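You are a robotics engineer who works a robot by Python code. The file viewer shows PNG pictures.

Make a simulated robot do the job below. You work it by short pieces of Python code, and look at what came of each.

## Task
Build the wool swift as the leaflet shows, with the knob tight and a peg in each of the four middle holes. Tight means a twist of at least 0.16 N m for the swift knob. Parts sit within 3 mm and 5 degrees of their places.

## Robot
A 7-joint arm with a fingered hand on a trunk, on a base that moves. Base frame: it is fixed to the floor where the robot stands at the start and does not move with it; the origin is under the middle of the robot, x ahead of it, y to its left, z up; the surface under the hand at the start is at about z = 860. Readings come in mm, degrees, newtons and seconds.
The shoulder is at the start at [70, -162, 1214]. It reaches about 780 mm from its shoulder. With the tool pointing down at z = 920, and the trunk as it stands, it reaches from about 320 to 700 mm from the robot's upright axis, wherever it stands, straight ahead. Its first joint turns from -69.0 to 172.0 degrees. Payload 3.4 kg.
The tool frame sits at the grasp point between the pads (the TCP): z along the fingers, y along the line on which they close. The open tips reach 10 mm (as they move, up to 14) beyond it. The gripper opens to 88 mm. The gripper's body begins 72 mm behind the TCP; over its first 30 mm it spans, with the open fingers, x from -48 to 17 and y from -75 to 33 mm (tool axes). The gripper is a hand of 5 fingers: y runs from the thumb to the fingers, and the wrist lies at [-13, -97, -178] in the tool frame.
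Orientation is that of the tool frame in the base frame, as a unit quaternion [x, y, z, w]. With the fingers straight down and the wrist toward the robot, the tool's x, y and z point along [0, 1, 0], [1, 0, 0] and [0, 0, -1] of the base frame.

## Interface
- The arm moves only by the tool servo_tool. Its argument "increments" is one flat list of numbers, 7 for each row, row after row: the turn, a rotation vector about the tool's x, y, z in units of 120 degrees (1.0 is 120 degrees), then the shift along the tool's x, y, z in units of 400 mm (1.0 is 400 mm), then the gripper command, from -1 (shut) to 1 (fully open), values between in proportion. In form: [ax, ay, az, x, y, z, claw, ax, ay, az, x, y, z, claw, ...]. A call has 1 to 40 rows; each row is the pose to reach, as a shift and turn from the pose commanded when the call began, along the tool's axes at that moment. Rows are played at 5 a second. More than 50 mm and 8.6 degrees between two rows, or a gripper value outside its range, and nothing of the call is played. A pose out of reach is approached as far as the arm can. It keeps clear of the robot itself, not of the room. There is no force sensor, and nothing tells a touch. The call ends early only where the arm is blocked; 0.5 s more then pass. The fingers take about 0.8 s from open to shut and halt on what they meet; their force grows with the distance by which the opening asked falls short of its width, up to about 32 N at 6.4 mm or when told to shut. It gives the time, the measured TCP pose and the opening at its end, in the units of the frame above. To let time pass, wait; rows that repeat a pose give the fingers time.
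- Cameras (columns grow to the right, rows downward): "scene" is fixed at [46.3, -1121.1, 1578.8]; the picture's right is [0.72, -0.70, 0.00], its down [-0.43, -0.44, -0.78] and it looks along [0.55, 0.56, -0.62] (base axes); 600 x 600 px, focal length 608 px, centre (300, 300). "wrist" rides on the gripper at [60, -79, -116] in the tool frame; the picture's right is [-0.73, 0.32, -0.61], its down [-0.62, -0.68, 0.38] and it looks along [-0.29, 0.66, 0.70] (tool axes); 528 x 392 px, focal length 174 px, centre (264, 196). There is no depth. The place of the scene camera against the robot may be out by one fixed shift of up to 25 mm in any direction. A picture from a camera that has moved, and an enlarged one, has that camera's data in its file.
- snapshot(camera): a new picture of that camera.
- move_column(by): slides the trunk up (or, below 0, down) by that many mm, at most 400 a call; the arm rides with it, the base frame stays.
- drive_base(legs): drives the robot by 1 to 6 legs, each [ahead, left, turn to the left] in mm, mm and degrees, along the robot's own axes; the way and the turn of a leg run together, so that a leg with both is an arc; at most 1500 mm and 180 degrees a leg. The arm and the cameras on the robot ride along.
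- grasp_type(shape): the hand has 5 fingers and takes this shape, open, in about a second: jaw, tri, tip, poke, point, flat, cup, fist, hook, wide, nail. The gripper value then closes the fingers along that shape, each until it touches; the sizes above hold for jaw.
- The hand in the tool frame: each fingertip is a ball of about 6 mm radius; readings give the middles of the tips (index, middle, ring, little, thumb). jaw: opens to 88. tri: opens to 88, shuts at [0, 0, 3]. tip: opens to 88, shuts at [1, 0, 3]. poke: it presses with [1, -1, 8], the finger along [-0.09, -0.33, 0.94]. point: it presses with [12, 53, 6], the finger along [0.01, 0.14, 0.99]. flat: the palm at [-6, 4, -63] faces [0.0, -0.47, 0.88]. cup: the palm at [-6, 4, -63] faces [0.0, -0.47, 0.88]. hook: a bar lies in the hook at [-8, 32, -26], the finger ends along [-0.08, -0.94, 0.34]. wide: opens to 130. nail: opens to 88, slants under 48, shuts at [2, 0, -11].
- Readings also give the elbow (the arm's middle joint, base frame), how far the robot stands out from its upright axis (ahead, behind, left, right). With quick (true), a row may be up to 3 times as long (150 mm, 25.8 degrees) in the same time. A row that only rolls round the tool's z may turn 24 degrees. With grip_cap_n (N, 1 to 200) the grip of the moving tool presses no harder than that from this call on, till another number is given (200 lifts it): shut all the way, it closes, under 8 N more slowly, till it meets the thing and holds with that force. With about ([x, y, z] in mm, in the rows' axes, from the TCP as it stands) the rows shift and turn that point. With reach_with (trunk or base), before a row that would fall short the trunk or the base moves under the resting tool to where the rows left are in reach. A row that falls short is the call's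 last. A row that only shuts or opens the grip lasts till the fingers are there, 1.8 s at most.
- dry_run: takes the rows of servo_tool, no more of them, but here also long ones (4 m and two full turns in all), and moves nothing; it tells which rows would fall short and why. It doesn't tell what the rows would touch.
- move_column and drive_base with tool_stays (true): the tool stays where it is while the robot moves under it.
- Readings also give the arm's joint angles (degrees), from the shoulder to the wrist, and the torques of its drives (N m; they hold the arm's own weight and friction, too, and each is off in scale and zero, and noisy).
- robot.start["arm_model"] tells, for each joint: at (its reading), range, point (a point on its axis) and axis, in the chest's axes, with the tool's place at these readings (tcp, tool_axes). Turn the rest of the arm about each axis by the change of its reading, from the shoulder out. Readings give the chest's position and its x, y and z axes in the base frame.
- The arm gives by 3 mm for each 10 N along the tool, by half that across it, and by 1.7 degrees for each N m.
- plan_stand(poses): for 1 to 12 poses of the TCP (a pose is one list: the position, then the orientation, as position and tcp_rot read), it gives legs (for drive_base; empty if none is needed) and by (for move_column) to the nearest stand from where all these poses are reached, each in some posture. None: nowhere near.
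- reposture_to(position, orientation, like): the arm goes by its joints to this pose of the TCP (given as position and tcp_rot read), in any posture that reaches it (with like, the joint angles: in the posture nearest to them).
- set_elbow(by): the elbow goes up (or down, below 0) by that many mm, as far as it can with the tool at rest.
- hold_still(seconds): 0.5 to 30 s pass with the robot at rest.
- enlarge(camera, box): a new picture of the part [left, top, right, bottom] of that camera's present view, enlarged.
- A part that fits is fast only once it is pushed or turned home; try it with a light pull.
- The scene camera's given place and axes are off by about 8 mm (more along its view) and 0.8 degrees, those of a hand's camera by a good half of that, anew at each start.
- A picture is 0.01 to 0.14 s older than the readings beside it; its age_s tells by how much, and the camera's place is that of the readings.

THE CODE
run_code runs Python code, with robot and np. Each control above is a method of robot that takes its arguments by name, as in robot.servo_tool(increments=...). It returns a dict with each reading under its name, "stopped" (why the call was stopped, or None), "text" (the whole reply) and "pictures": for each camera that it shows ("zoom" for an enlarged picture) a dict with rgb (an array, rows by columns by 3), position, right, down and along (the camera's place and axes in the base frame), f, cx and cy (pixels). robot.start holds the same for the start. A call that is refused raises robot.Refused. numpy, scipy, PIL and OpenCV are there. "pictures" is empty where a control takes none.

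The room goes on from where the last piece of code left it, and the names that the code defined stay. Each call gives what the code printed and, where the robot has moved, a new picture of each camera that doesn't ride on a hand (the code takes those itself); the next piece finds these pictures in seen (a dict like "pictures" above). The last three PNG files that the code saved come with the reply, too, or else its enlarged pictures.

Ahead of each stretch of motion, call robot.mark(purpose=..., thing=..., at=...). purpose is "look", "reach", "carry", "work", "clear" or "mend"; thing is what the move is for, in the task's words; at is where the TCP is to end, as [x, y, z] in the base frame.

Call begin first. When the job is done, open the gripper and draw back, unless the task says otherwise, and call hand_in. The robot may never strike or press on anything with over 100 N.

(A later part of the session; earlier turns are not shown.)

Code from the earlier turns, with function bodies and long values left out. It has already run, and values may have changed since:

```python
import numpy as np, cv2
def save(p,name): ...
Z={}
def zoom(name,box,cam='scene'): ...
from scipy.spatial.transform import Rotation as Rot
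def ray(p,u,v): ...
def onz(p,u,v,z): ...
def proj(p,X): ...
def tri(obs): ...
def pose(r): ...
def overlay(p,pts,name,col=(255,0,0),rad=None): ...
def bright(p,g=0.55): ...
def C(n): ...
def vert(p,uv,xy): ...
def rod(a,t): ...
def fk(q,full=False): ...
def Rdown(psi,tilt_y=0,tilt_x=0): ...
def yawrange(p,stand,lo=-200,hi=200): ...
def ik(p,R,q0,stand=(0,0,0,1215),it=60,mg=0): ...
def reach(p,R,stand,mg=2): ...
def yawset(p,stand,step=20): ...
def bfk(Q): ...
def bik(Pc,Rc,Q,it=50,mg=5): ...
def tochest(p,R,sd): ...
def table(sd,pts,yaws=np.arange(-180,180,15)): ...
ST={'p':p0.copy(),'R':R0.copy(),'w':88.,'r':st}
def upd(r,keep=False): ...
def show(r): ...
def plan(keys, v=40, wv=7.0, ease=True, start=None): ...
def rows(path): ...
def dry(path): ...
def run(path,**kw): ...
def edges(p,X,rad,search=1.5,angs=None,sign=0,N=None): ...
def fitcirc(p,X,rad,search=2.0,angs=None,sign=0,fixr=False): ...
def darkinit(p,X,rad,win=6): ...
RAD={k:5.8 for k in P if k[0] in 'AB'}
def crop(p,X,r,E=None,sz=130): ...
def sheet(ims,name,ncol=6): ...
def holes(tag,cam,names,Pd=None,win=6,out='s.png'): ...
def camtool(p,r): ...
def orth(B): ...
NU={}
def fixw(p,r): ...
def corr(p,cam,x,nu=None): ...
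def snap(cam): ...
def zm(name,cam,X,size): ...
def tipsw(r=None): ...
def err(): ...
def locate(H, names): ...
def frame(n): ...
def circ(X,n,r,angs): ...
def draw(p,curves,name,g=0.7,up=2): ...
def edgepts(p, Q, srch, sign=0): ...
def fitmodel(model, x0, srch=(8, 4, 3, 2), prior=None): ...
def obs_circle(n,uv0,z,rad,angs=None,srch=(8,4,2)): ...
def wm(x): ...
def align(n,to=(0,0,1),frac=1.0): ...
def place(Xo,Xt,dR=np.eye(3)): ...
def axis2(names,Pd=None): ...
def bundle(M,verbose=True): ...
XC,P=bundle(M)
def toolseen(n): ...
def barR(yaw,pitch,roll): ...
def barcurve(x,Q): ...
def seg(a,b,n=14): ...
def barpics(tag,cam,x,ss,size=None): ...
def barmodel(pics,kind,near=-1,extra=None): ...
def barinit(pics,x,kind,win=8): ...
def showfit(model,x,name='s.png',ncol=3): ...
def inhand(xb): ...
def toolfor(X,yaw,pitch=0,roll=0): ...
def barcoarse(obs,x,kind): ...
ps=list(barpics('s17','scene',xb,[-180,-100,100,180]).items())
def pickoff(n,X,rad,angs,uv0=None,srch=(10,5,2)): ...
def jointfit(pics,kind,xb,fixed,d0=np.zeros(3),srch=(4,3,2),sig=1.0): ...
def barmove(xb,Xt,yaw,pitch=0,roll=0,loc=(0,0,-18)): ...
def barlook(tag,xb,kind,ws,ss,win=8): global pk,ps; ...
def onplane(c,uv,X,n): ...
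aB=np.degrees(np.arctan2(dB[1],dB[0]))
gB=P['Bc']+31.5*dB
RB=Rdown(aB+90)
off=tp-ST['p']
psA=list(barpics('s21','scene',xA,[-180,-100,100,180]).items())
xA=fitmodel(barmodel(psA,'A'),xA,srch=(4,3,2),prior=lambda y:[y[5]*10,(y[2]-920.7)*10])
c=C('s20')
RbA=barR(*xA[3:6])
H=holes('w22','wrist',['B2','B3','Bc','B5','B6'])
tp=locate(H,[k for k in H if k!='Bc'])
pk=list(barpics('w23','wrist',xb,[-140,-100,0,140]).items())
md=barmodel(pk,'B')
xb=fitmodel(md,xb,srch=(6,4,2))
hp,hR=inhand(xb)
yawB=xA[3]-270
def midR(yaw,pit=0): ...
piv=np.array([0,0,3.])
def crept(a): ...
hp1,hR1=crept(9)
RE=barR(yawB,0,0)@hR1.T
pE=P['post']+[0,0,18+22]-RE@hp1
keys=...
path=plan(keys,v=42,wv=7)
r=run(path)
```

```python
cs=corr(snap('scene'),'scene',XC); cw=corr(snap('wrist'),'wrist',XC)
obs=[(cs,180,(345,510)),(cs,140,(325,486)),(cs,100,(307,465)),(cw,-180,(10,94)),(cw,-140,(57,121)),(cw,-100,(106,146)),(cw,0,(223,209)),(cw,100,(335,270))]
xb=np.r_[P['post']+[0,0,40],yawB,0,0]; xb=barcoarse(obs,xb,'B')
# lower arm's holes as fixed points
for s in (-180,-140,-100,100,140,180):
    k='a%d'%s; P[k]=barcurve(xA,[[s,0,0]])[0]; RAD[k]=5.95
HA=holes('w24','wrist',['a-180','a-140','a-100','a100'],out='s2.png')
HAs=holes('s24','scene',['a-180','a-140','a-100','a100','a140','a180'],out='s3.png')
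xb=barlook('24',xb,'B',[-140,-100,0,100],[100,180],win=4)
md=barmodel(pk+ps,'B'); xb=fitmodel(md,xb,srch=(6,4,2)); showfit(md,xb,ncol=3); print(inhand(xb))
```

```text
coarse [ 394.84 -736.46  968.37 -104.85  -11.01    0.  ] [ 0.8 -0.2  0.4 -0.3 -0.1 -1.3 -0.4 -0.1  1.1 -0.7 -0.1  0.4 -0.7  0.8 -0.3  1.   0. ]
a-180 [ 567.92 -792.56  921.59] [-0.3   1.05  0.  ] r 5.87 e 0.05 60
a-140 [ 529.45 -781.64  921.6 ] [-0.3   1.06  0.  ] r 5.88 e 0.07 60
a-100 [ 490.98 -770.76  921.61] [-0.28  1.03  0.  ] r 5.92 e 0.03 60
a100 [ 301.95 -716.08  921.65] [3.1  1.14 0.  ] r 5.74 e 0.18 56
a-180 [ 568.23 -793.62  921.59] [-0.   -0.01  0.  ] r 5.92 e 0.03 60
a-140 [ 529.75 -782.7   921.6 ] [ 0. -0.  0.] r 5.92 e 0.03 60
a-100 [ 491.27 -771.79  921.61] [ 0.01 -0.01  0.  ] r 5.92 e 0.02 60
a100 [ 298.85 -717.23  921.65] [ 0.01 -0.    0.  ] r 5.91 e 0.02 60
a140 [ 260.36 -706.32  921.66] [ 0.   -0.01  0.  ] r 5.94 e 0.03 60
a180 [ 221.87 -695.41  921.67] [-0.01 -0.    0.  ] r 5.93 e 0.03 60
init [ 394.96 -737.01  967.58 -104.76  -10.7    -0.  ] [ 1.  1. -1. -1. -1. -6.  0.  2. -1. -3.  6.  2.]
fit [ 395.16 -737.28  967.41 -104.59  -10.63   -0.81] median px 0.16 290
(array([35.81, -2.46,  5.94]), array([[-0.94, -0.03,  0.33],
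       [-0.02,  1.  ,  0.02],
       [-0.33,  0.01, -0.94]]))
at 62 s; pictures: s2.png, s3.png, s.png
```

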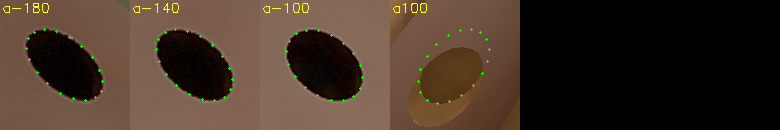

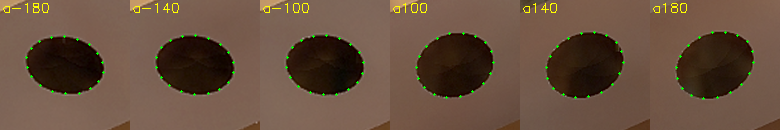

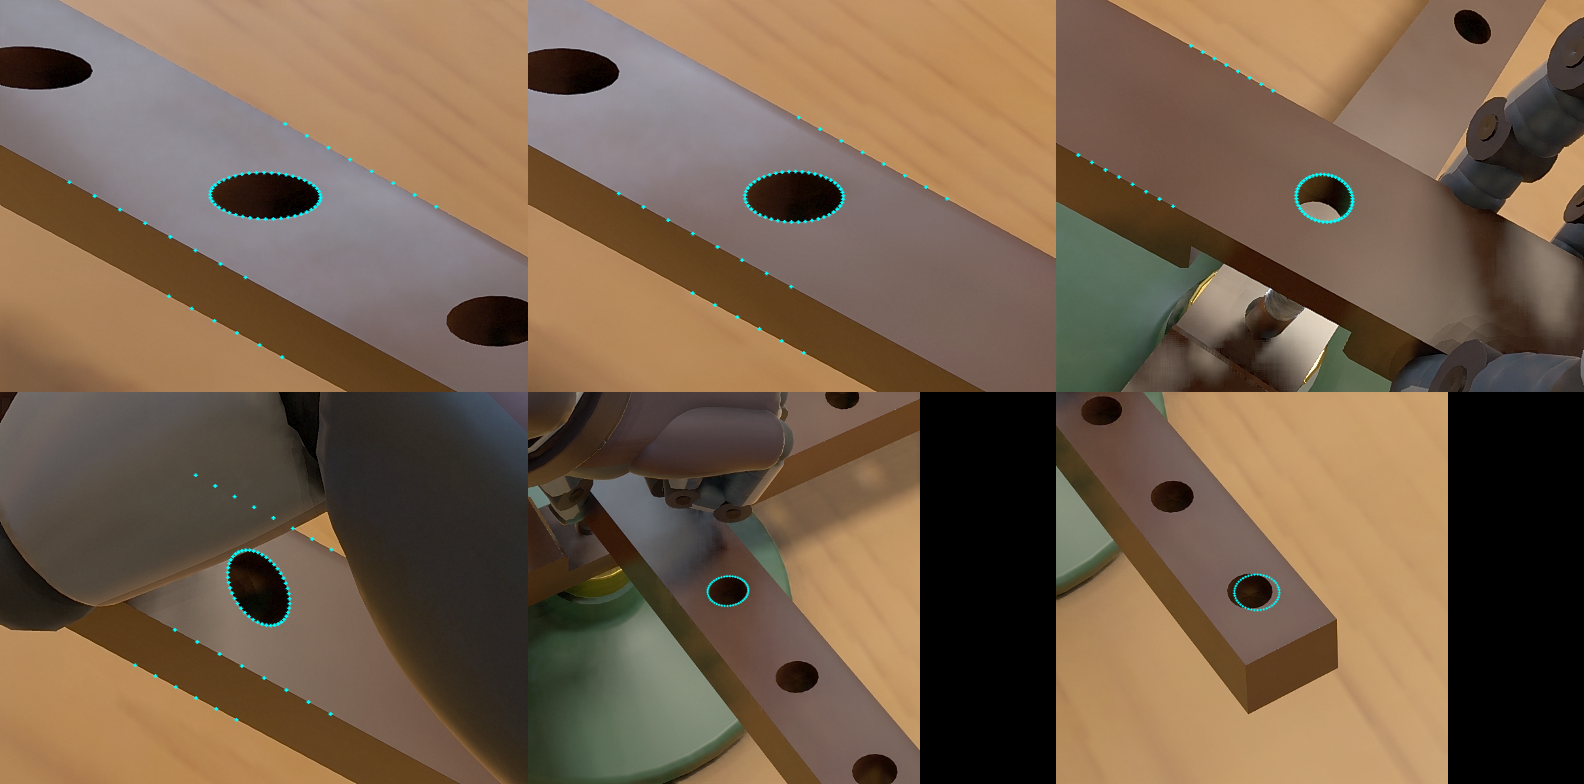

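```python
xb=barlook('24',xb,'B',[-140,-100,0,100],[100,180],win=4)
A360=np.arange(0,360,8.)
def fixA(tag,ks=('a-180','a-140','a-100')):
    out=[]
    for k in ks: zm(tag+k,'wrist',P[k],88); out.append((tag+k,circ(P[k],[0,0,1],5.92,A360)))
    return out
fx=fixA('w24')
xb1=jointfit(pk+ps,'B',xb+[0.3,-1,0,0,0,0],fx,np.array([0.3,-1,0]),srch=(8,6,4,3,2))
print('hole bottom',barcurve(xb1,[[0,0,-8.8]]),'post',P['post'],toolseen('w24a-100'),ST['p']); print(inhand(xb1))
x=fitmodel(barmodel(ps,'B'),barinit(ps,xb1,'B'),srch=(6,4,2),prior=lambda y:[(y[5]-xb1[5])*10,(y[2]-xb1[2])*10,(y[4]-xb1[4])*10])
```

```text
init [ 395.15 -736.98  967.62 -104.73  -10.71   -0.81] [ 1.  0. -0. -2. -5.  1.  0.  1. -0. -3.  7.  1.]
fit [ 394.12 -737.77  968.61 -104.6   -10.66   -0.81   -1.05   -0.54    1.17] median px 0.22 442
hole bottom [[ 393.58 -739.32  959.97]] post [ 395.67 -744.73  933.78] [ 388.24 -773.73  969.02] [ 388.25 -774.15  968.41]
(array([35.87, -2.47,  5.92]), array([[-0.94, -0.03,  0.33],
       [-0.02,  1.  ,  0.02],
       [-0.33,  0.01, -0.94]]))
init [ 395.31 -739.73  966.97 -105.95  -12.37   -0.81] [-0. -0.  0.  0.]
fit [ 396.05 -738.64  966.7  -105.83  -11.85   -0.82] median px 0.12 93
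at 62 s; pictures: s.png
```

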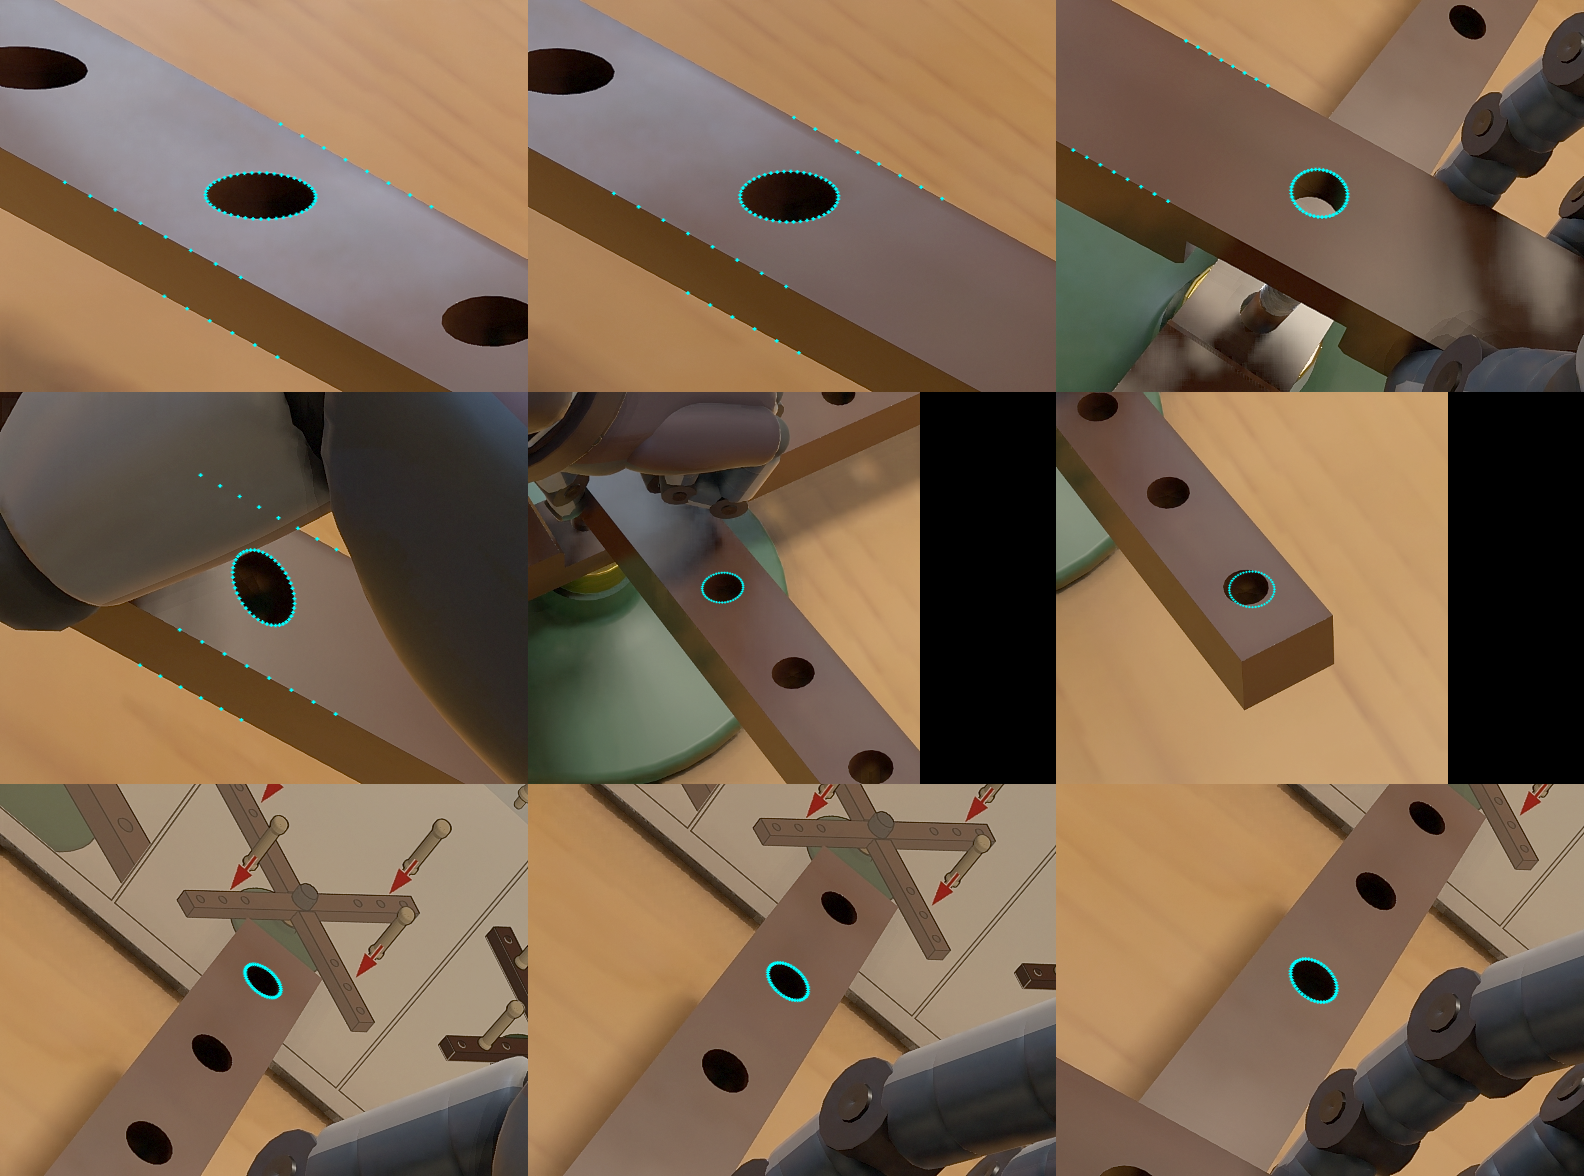

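```python
print(Z[pk[0][1]]['age_s'],Z[ps[0][1]]['age_s'])
xbm=xb1.copy(); xbm[3]=-105.0; xbm[4]=-11.0
pn,Rn,xb=barmove(xbm,[395.3,-744.6,P['post'][2]+5],yawB,1.2,0,loc=(0,0,-8.8))
path=plan([(pn,Rn,0)],v=10,wv=4); dry(path)
r=run(path); print(r['fingertips'])
xb=barlook('25',xb,'B',[-140,-100,0,100],[100,180],win=9)
fx=fixA('w25')
md=barmodel(pk+ps,'B'); xb=fitmodel(md,xb,srch=(6,4,2))
xb1=jointfit(pk+ps,'B',xb,fx,np.zeros(3),srch=(8,6,4,3,2))
print('hole bottom',barcurve(xb1,[[0,0,-8.8]]),'post',P['post'],toolseen('w25a-100'),ST['p']); print(inhand(xb1))
```

```text
0.041 0.077
5 every row is in reach
fingertips at the last pose, as now bent (base frame): [[406.0, -768.0, 943.0], [400.0, -792.0, 933.0], [375.0, -816.0, 983.0], [372.0, -827.0, 985.0], [370.0, -770.0, 938.0]]
t 63.3 stopped None pos [ 390.  -779.5  940.1] psi -14.16 z [0.1045, 0.3389, -0.935] w 15.7 q [97.3, 115.3, -93.0, 58.9, 124.4, -72.4, -36.2] err [0.81 0.75 0.41]
[[6.7, 13.0, 3.2], [-6.7, 15.8, 4.0], [-21.2, -4.3, -55.7], [-30.5, -4.4, -59.0], [-9.0, -18.1, 1.8]]
init [ 396.58 -743.23  949.81 -108.44   -2.8     0.  ] [  1.   1. -17.  -3.  27.  22.  -1.  -1.   6.   5. -52.  -5.]
fit [ 395.63 -742.67  950.27 -108.44   -2.78   -0.25] median px 0.56 37
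fit [ 393.86 -743.33  950.72 -108.18   -3.06   -2.21   -1.47   -0.69   -0.39] median px 0.16 177
hole bottom [[ 393.39 -743.67  941.94]] post [ 395.67 -744.73  933.78] [ 388.36 -780.06  939.55] [ 389.19 -780.25  939.69]
(array([38.54, -3.34,  2.67]), array([[-0.91, -0.09,  0.4 ],
       [-0.07,  1.  ,  0.06],
       [-0.41,  0.03, -0.91]]))
at 63 s; pictures: scene, s.png
```

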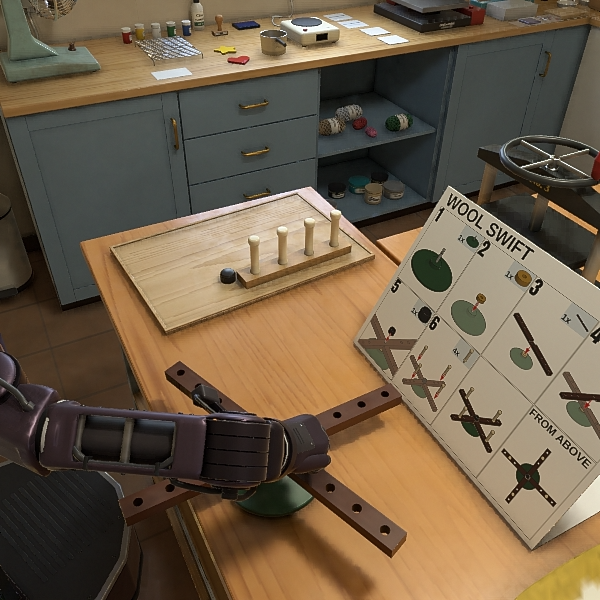

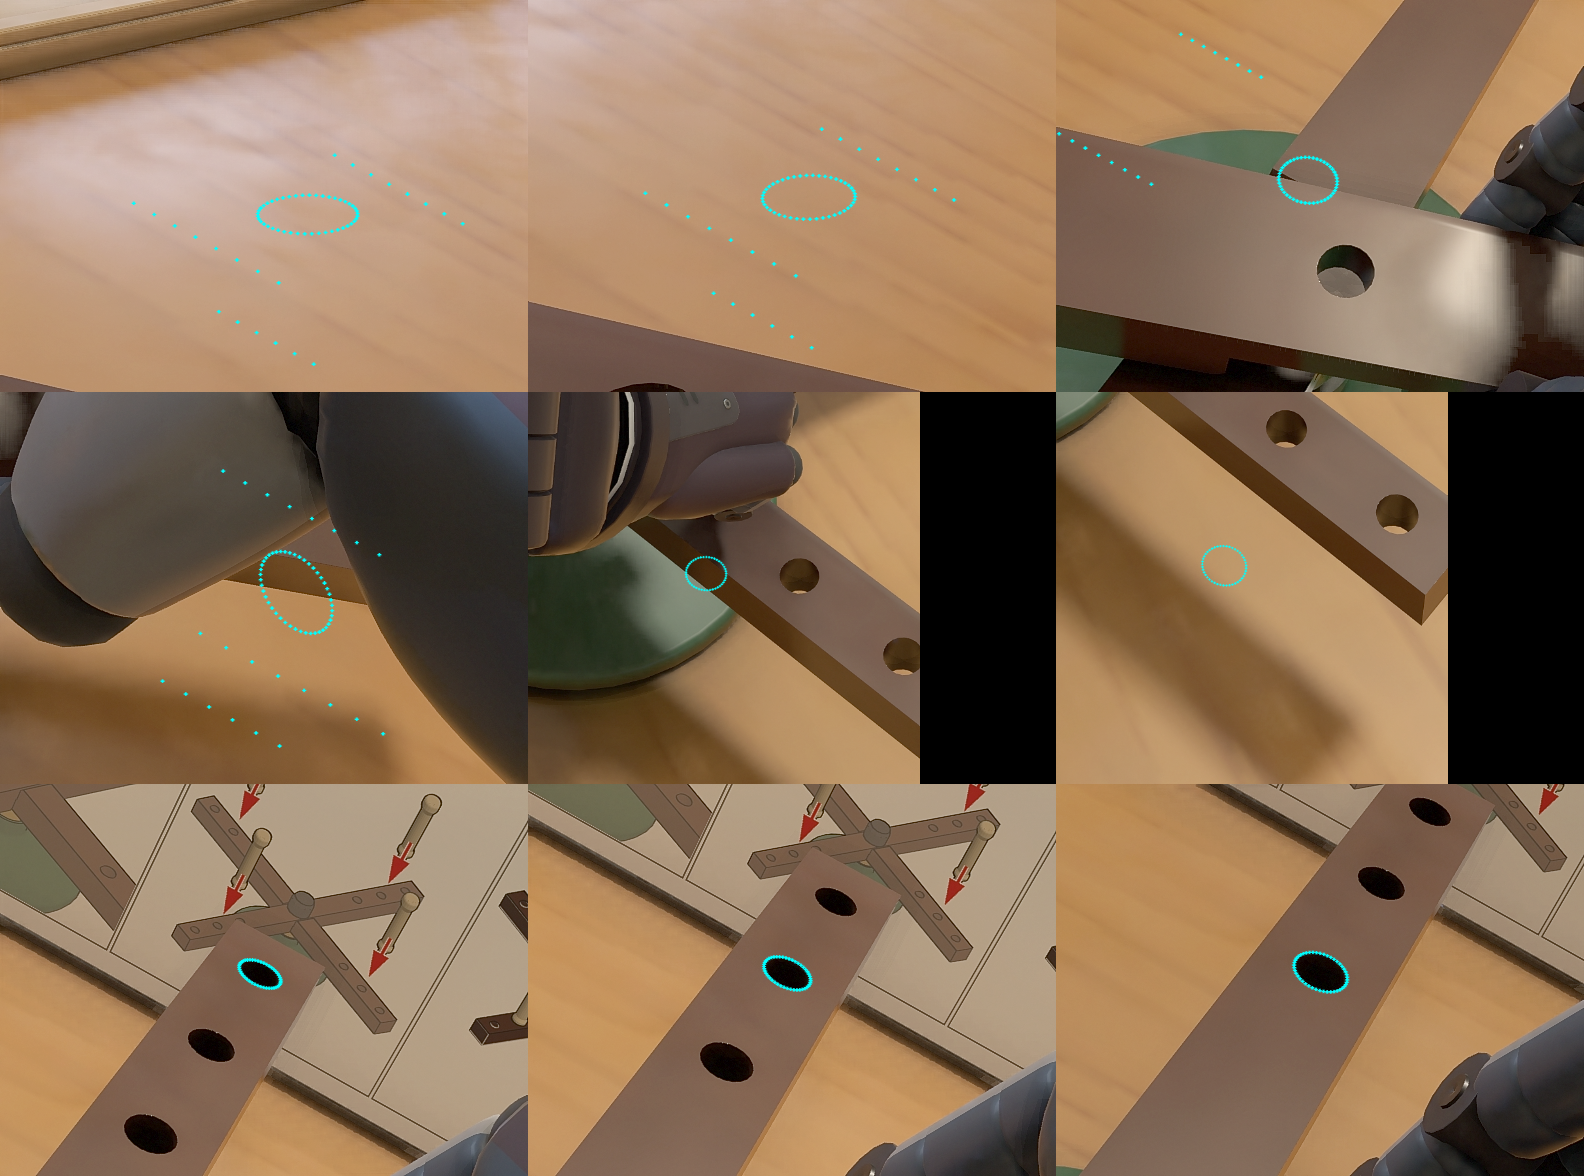

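```python
save(bright(snap('wrist'),.75),'w.png'); zm('w25h','wrist',ST['p']+ST['R'][:,0]*12,130); overlay(bright(C('w25h')),tipsw(),'a2.png',rad=6)
zm('s25h','scene',ST['p'],140); save(bright(Z['s25h'],.7),'a1.png'); print(ST['r']['text'])
```

```text
time_s: 63.3
position: [390.0, -779.5, 940.1]
tcp_rot: [0.775, 0.606, 0.148, -0.103]
gripper_width: 15.7
shape: tri
fingertips: [[6.7, 13.0, 3.2], [-6.7, 15.8, 4.0], [-21.2, -4.3, -55.7], [-30.5, -4.4, -59.0], [-9.0, -18.1, 1.8]]
joint angles: [97.3, 115.3, -93.0, 58.9, 124.4, -72.4, -36.2]
joint torques: [-1.4, -2.47, 4.38, 1.04, 0.56, 0.18, 0.01]
elbow: [133.0, -604.6, 1095.3]
joints allow a turn about the tool's z of: [130.0, -10.0]
trunk travel left (down, up): [-598.0, 342.0]
robot x, y, heading: [128.3, -148.3, 5.2]
stands out: [261.0, 261.0, 261.0, 737.0]
chest position: [126.9, -151.3, 1110.8]
chest axes: [[0.9961, 0.0879, 0.0005], [-0.0879, 0.9961, 0.0016], [-0.0004, -0.0016, 1.0]]
at 63 s; pictures: w.png, a2.png, a1.png
```

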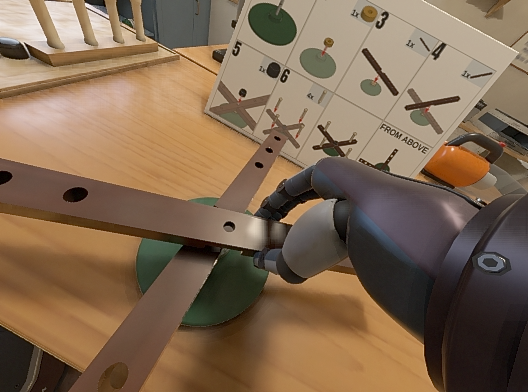

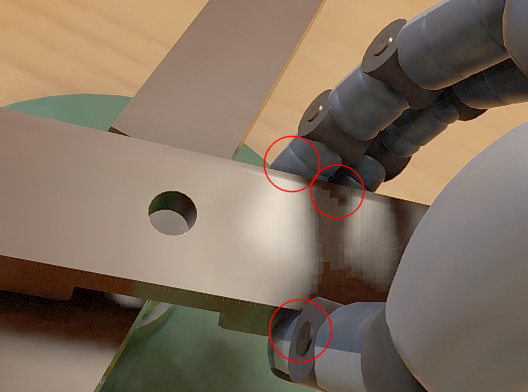

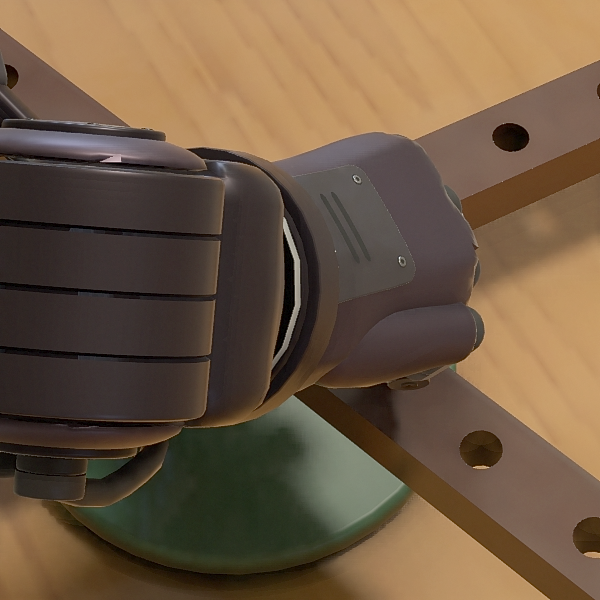

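```python
NU.pop(ST['r']['time_s'],None)
cs=corr(snap('scene'),'scene',XC); cw=corr(snap('wrist'),'wrist',XC)
obs=[(cs,180,(386,530)),(cs,140,(357,508)),(cs,100,(330,488)),(cs,-180,(181,373)),(cw,-140,(2,178)),(cw,-100,(76,194)),(cw,0,(229,227))]
xb=np.r_[P['post']+[0,0,15],-90,0,0]; xb=barcoarse(obs,xb,'B')
pk=list(barpics('w25','wrist',xb,[-100,0]).items()); ps=list(barpics('s25','scene',xb,[-180,100,180]).items())
best=None
for roll in (-20,-12,-6,0,6,12,20):
    x0=xb.copy(); x0[5]=roll; x=fitmodel(barmodel(pk+ps,'B'),x0,srch=(8,6,4,2))
    sc=sum(len(edgepts(c,Q,2)) for c,Q in barmodel(pk+ps,'B')(x))
    if best is None or sc>best[0]: best=(sc,x)
xb=best[1]; print(best); showfit(barmodel(pk+ps,'B'),xb,ncol=3); print(inhand(xb))
```

```text
coarse [ 386.4  -752.    941.44  -88.04   -0.48   -0.  ] [-1.2 -0.2 -0.2 -0.1  0.5 -0.7  1.3 -1.4 -1.2  0.5  1.8  0.8 -0.2 -0.2 -0. ]
fit [ 385.76 -752.3   942.37  -87.78    0.01    3.28] median px 0.33 169
fit [ 385.75 -752.31  942.39  -87.78    0.01    3.28] median px 0.32 170
fit [ 385.76 -752.3   942.37  -87.78    0.01    3.28] median px 0.33 169
fit [ 385.76 -752.3   942.37  -87.78    0.01    3.28] median px 0.33 169
fit [ 385.76 -752.3   942.37  -87.78    0.01    3.28] median px 0.33 169
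fit [ 385.76 -752.3   942.37  -87.78    0.01    3.28] median px 0.33 169
fit [ 385.76 -752.3   942.37  -87.78    0.01    3.28] median px 0.33 169
(169, array([ 385.76, -752.3 ,  942.37,  -87.78,    0.01,    3.28]))
(array([ 24.55, -10.46,   6.55]), array([[-0.9 ,  0.27,  0.34],
       [ 0.28,  0.96, -0.04],
       [-0.34,  0.06, -0.94]]))
at 63 s; pictures: s.png
```

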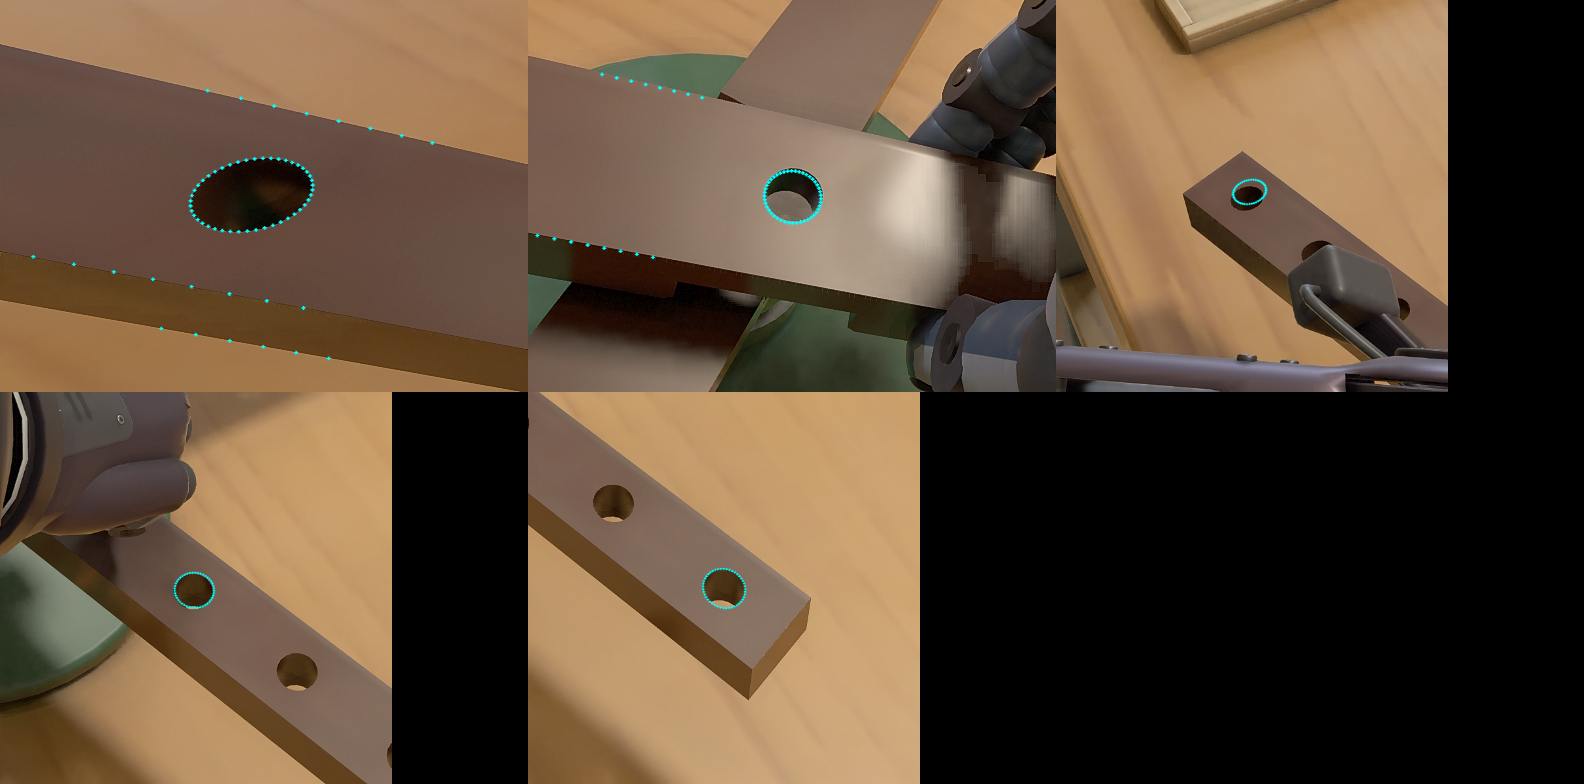

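```python
robot.mark(purpose='mend',thing='upper arm (notch down)',at=(ST['p']+[0,0,7]).tolist())
r=run([(ST['p']+[0,0,z],ST['R'],0) for z in (2,5,7)],grip_cap_n=17); print(r['fingertips'])
save(bright(snap('wrist'),.75),'w.png')
```

```text
t 64.4 stopped None pos [ 389.3 -780.3  946.5] psi -14.06 z [0.1024, 0.3351, -0.9366] w 17.8 q [96.4, 115.3, -91.2, 59.1, 123.8, -73.1, -35.4] err [ 0.11 -0.05 -0.19]
[[6.4, 15.5, 3.0], [-5.3, 14.7, 3.1], [-21.2, -4.3, -55.7], [-30.5, -4.4, -59.0], [-1.4, -20.3, 3.5]]
at 64 s; pictures: scene, w.png
```

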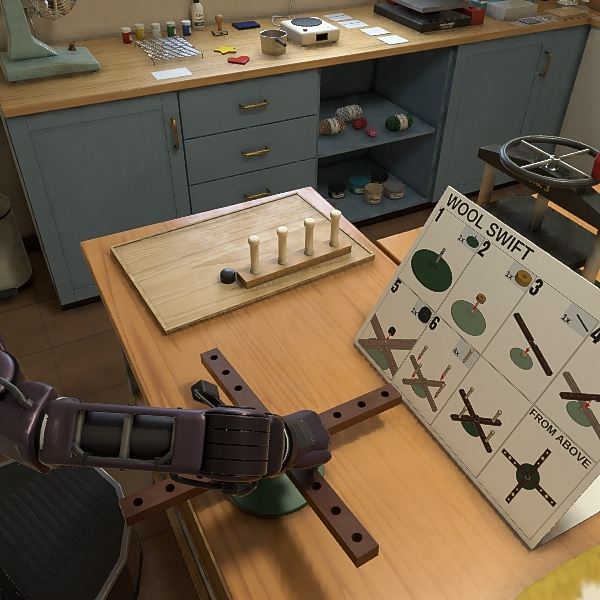

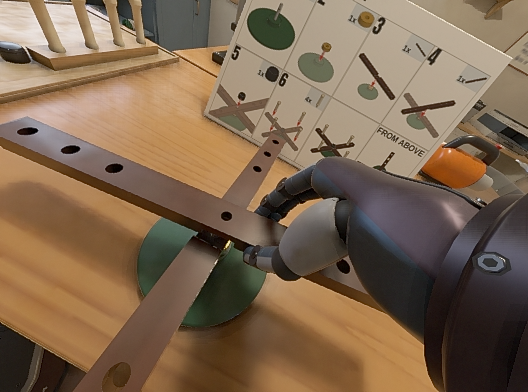

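```python
cs=corr(snap('scene'),'scene',XC); cw=corr(snap('wrist'),'wrist',XC)
obs=[(cs,180,(356,537)),(cs,140,(335,510)),(cs,100,(316,485)),(cs,-180,(214,359)),(cs,-140,(226,373)),(cs,-100,(238,388)),(cw,-180,(27,131)),(cw,-140,(70,150)),(cw,-100,(114,168)),(cw,0,(226,216))]
xb=np.r_[P['post']+[0,0,15],-102,0,0]; xb=barcoarse(obs,xb,'B')
def blook(tag,xb,win=4):
    global fx
    xb=barlook(tag,xb,'B',[-140,-100,0],[-180,100,180],win=win); fx=fixA('w'+tag)
    xb=fitmodel(barmodel(pk+ps,'B'),xb,srch=(6,4,2))
    xb1=jointfit(pk+ps,'B',xb,fx,np.zeros(3),srch=(8,6,4,3,2))
    print('hole bottom',barcurve(xb1,[[0,0,-8.8]]),'post',P['post'],toolseen(fx[0][0]),ST['p']); print(inhand(xb1)); return xb1
xb1=blook('26',xb)
```

```text
coarse [ 393.52 -748.87  949.57 -103.51   -5.75    0.  ] [ 0.3 -0.4  0.1 -0.  -0.3  0.5  0.2 -1.2 -0.2 -0.6  0.2  0.1  0.3  0.6 -0.  -0.2 -0.5  0.3  0.3  0.2  0. ]
init [ 394.09 -749.2   948.66 -103.41   -5.36   -0.  ] [ 0. -0. -1.  0. -0.  1.  1.  0.  0. -1.  0. -0.]
fit [ 394.29 -749.08  948.4  -103.44   -5.37   -0.14] median px 0.21 313
fit [ 394.23 -748.76  948.05 -103.32   -5.29   -0.07   -0.36    0.31   -0.06] median px 0.14 468
hole bottom [[ 394.03 -749.55  939.28]] post [ 395.67 -744.73  933.78] [ 388.88 -780.    946.45] [ 389.19 -780.25  946.69]
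(array([30.14, -2.4 ,  9.61]), array([[-0.9 ,  0.01,  0.44],
       [ 0.02,  1.  ,  0.02],
       [-0.44,  0.02, -0.9 ]]))
at 64 s; pictures: s.png
```

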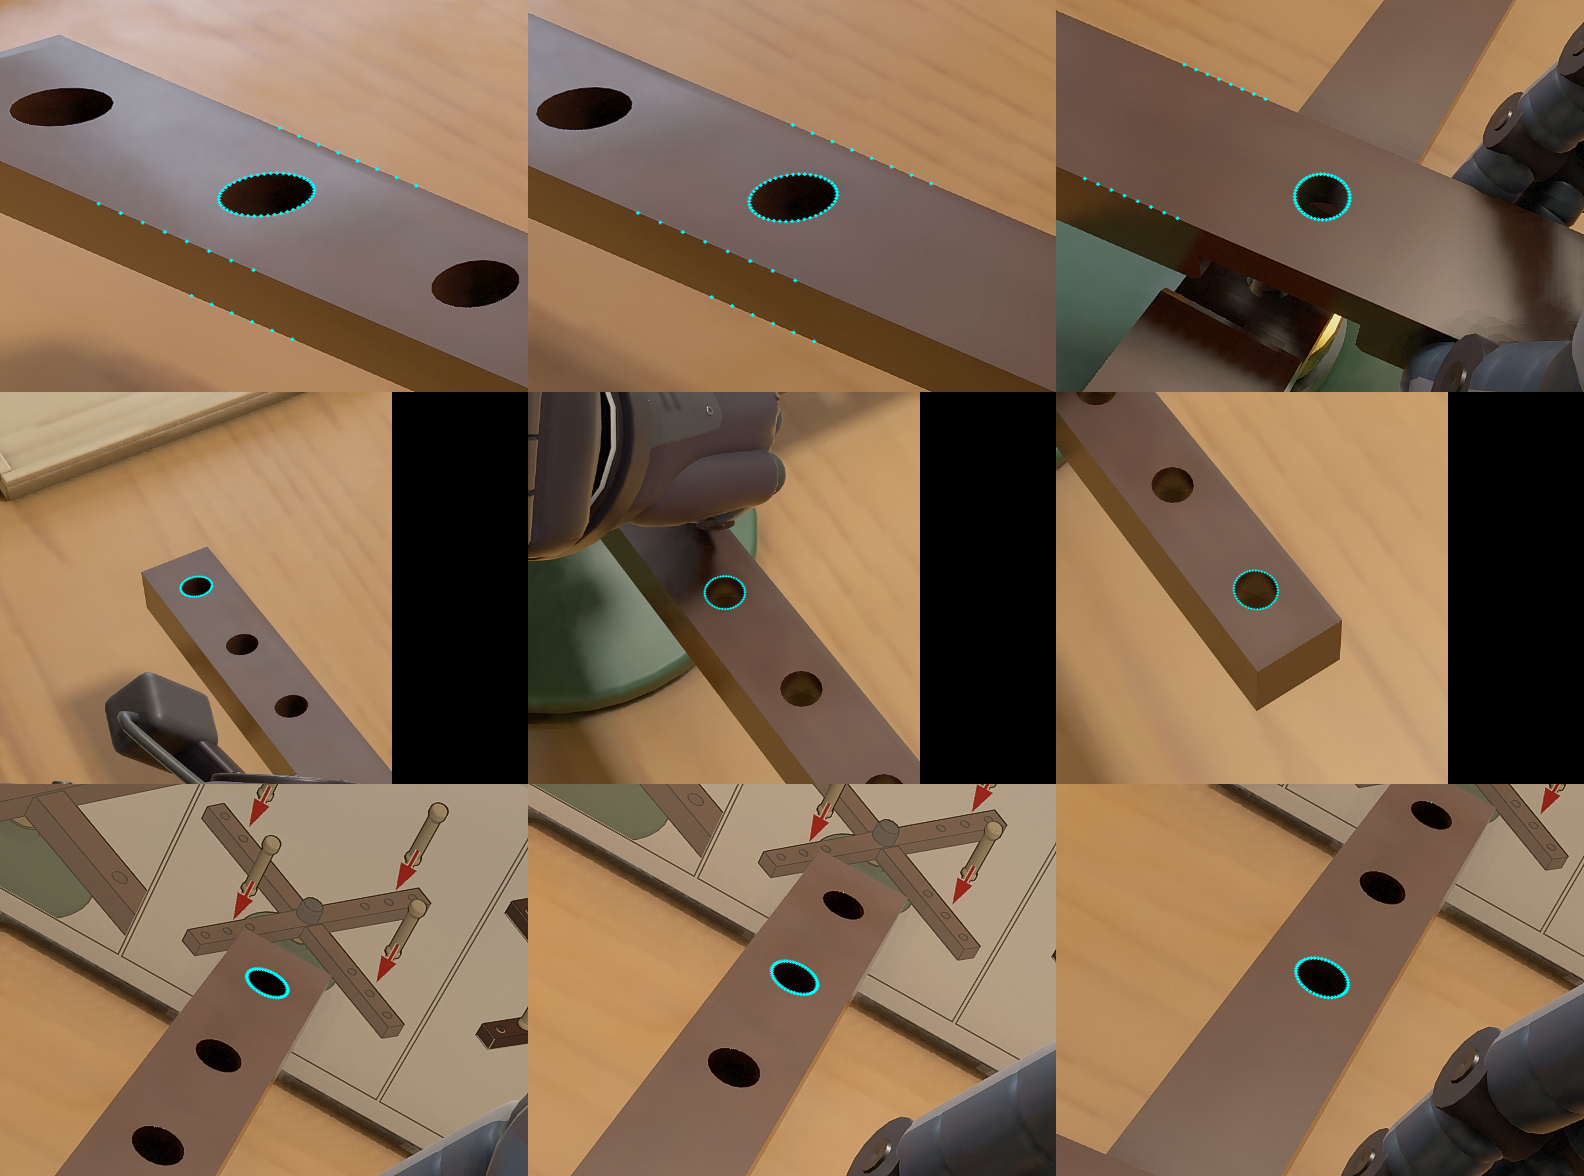

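```python
PT=np.array([395.15,-745.0,934.7])
pn,Rn,xb=barmove(xb1,PT+[0,0,3.5],yawB,0.6,0,loc=(0,0,-8.8))
path=plan([(pn,Rn,0)],v=8,wv=3)
d=dry(path+[(pn-[0,0,26],Rn,0)])
robot.mark(purpose='carry',thing='upper arm (notch down)',at=(pn-[0,0,25.5]).tolist())
if 'every row is in reach' in d['text']:
    r=run(path); print(r['fingertips'])
    xb1=blook('27',xb,win=9)
```

```text
5 every row is in reach
fingertips at the last pose, as now bent (base frame): [[406.0, -773.0, 917.0], [402.0, -783.0, 911.0], [372.0, -816.0, 956.0], [369.0, -826.0, 956.0], [370.0, -769.0, 913.0]]
t 65.8 stopped None pos [ 389.1 -775.1  942.9] psi -17.06 z [0.1473, 0.4223, -0.8944] w 18.1 q [98.6, 115.0, -94.2, 56.4, 127.6, -74.4, -33.4] err [0.3  0.93 0.51]
[[6.9, 15.0, 3.4], [-6.4, 16.0, 3.2], [-21.2, -4.3, -55.7], [-30.5, -4.4, -59.0], [-1.4, -20.3, 3.5]]
init [ 395.68 -744.24  947.94 -105.57    1.49   -0.  ] [ 0.  0.  1.  1.  0.  0. -2. -4. -0. -1. -0.  0.]
fit [ 395.59 -744.34  947.61 -105.62    1.7    -0.04] median px 0.37 260
fit [ 394.92 -745.09  948.36 -105.73    1.26   -0.09   -0.49   -0.92   -0.14] median px 0.13 462
hole bottom [[ 394.95 -744.9   939.57]] post [ 395.67 -744.73  933.78] [ 388.33 -776.    942.86] [ 388.8  -776.03  942.39]
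(array([30.62, -2.64,  9.18]), array([[-0.9 ,  0.01,  0.43],
       [ 0.02,  1.  ,  0.02],
       [-0.43,  0.03, -0.9 ]]))
at 66 s; pictures: scene, s.png
```

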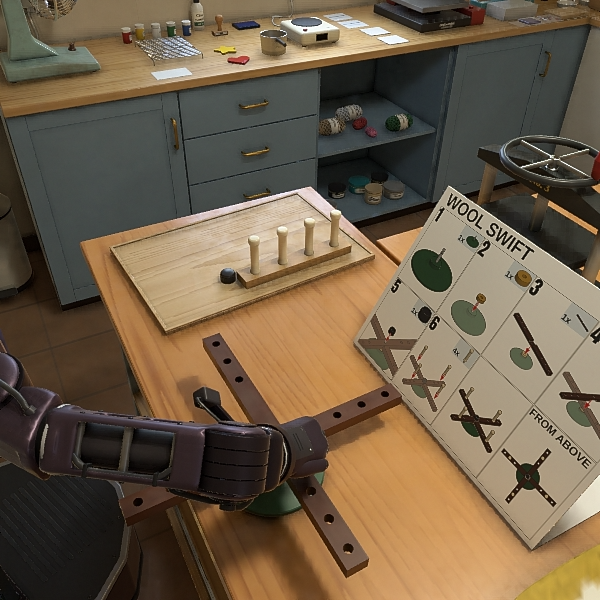

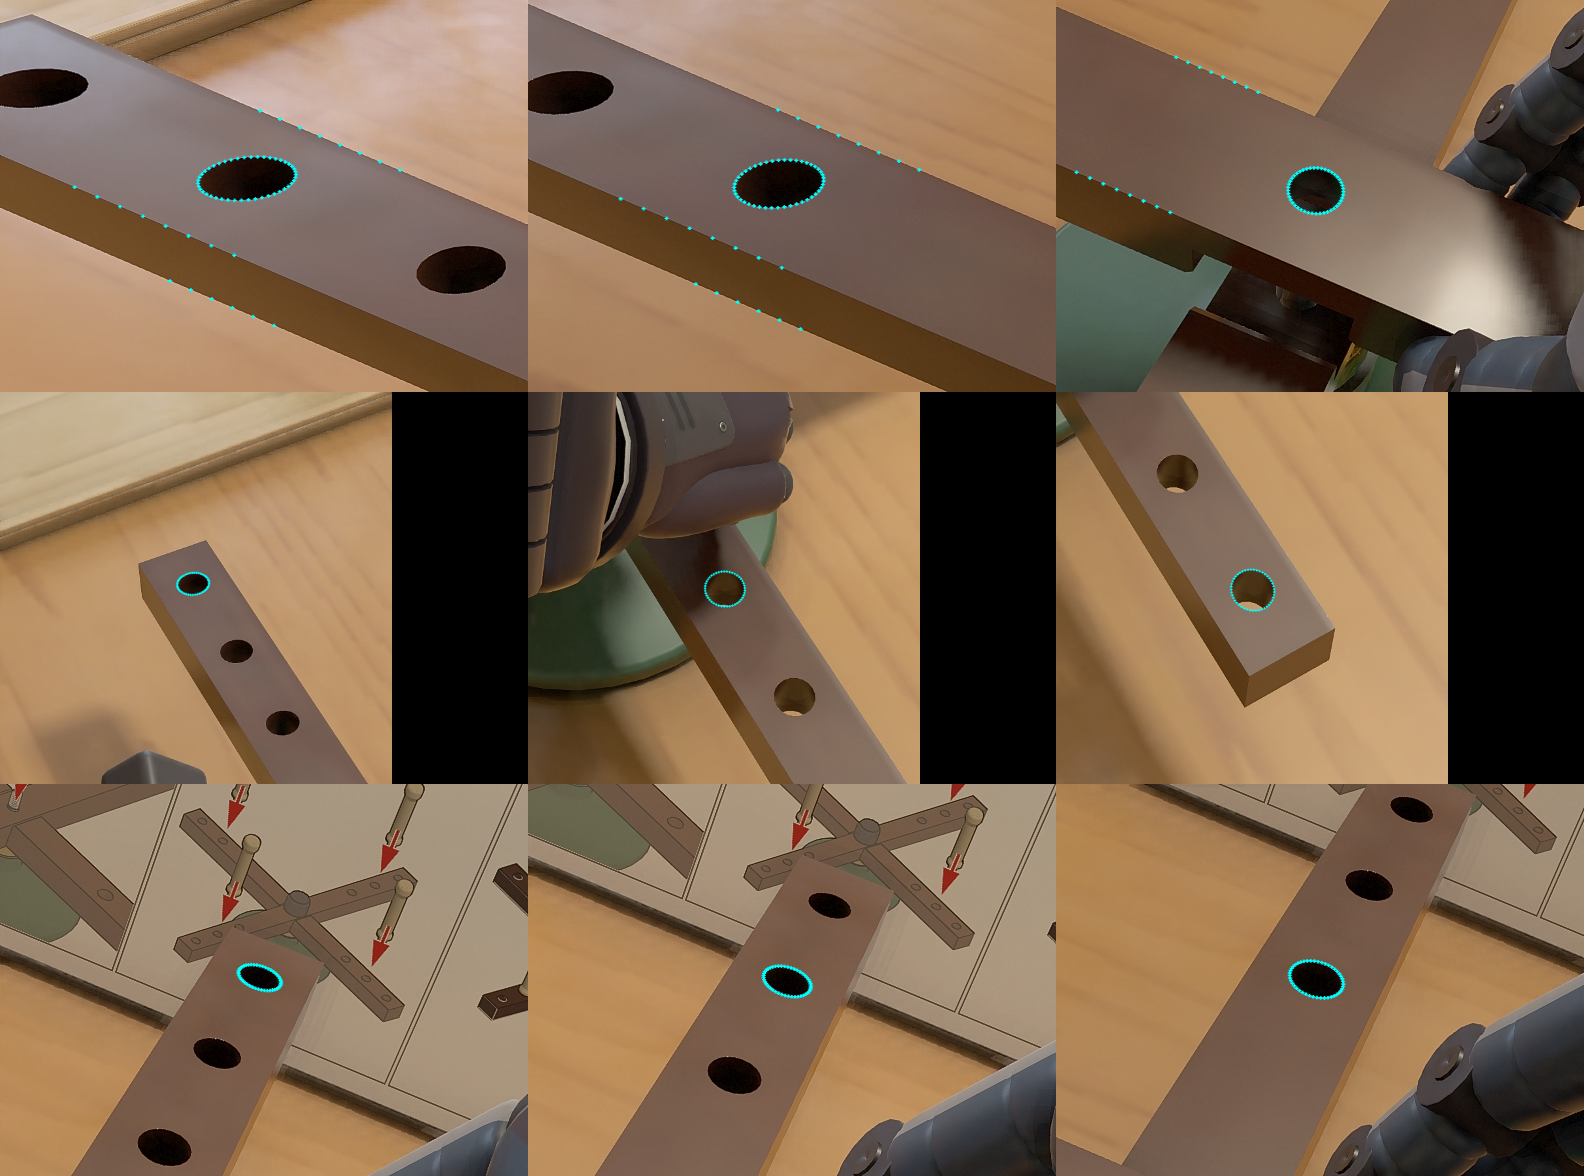

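```python
path=[]
for z in [936.5,933.5,930,926,922,918,914.8,912.8]:
    pn,Rn,xb=barmove(xb1,[395.1,-744.9,z],yawB,0.2,0,loc=(0,0,-8.8)); path.append((pn,Rn,0))
r=run(path); print(r['fingertips'],r['joint torques'])
xb1=blook('28',xb,win=9)
zm('w28p','wrist',PT-[0,0,12],100); save(bright(Z['w28p'],.6),'a2.png')
```

```text
t 67.7 stopped None pos [ 389.3 -775.1  920. ] psi -17.14 z [0.153, 0.4145, -0.8971] w 19.3 q [101.7, 115.3, -99.8, 56.1, 128.8, -71.6, -36.1] err [0.4  0.86 3.78]
[[6.6, 15.8, 3.1], [-5.6, 14.6, 3.3], [-21.2, -4.3, -55.7], [-30.5, -4.4, -59.0], [0.7, -19.1, 2.1]] [-2.92, -3.18, 1.58, 1.44, -0.27, -0.35, -0.1]
init [ 398.02 -745.31  917.42 -106.16    1.98   -0.  ] [-20. -22.  61.   3.  -0.  28.   9.   0.  -0.   1.   0. -24.]
fit [ 397.72 -745.39  917.24 -106.26    1.64   -2.4 ] median px 0.6 44
fit [ 397.71 -744.4   916.11 -105.92    1.92   -7.35   -0.19    0.23    0.24] median px 0.4 191
hole bottom [[ 396.71 -743.81  907.38]] post [ 395.67 -744.73  933.78] [ 388.84 -774.83  920.22] [ 388.9  -775.96  916.22]
(array([26.59, -0.54, 17.73]), array([[-0.91, -0.05,  0.41],
       [ 0.02,  0.99,  0.15],
       [-0.41,  0.15, -0.9 ]]))
at 68 s; pictures: scene, s.png, a2.png
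```

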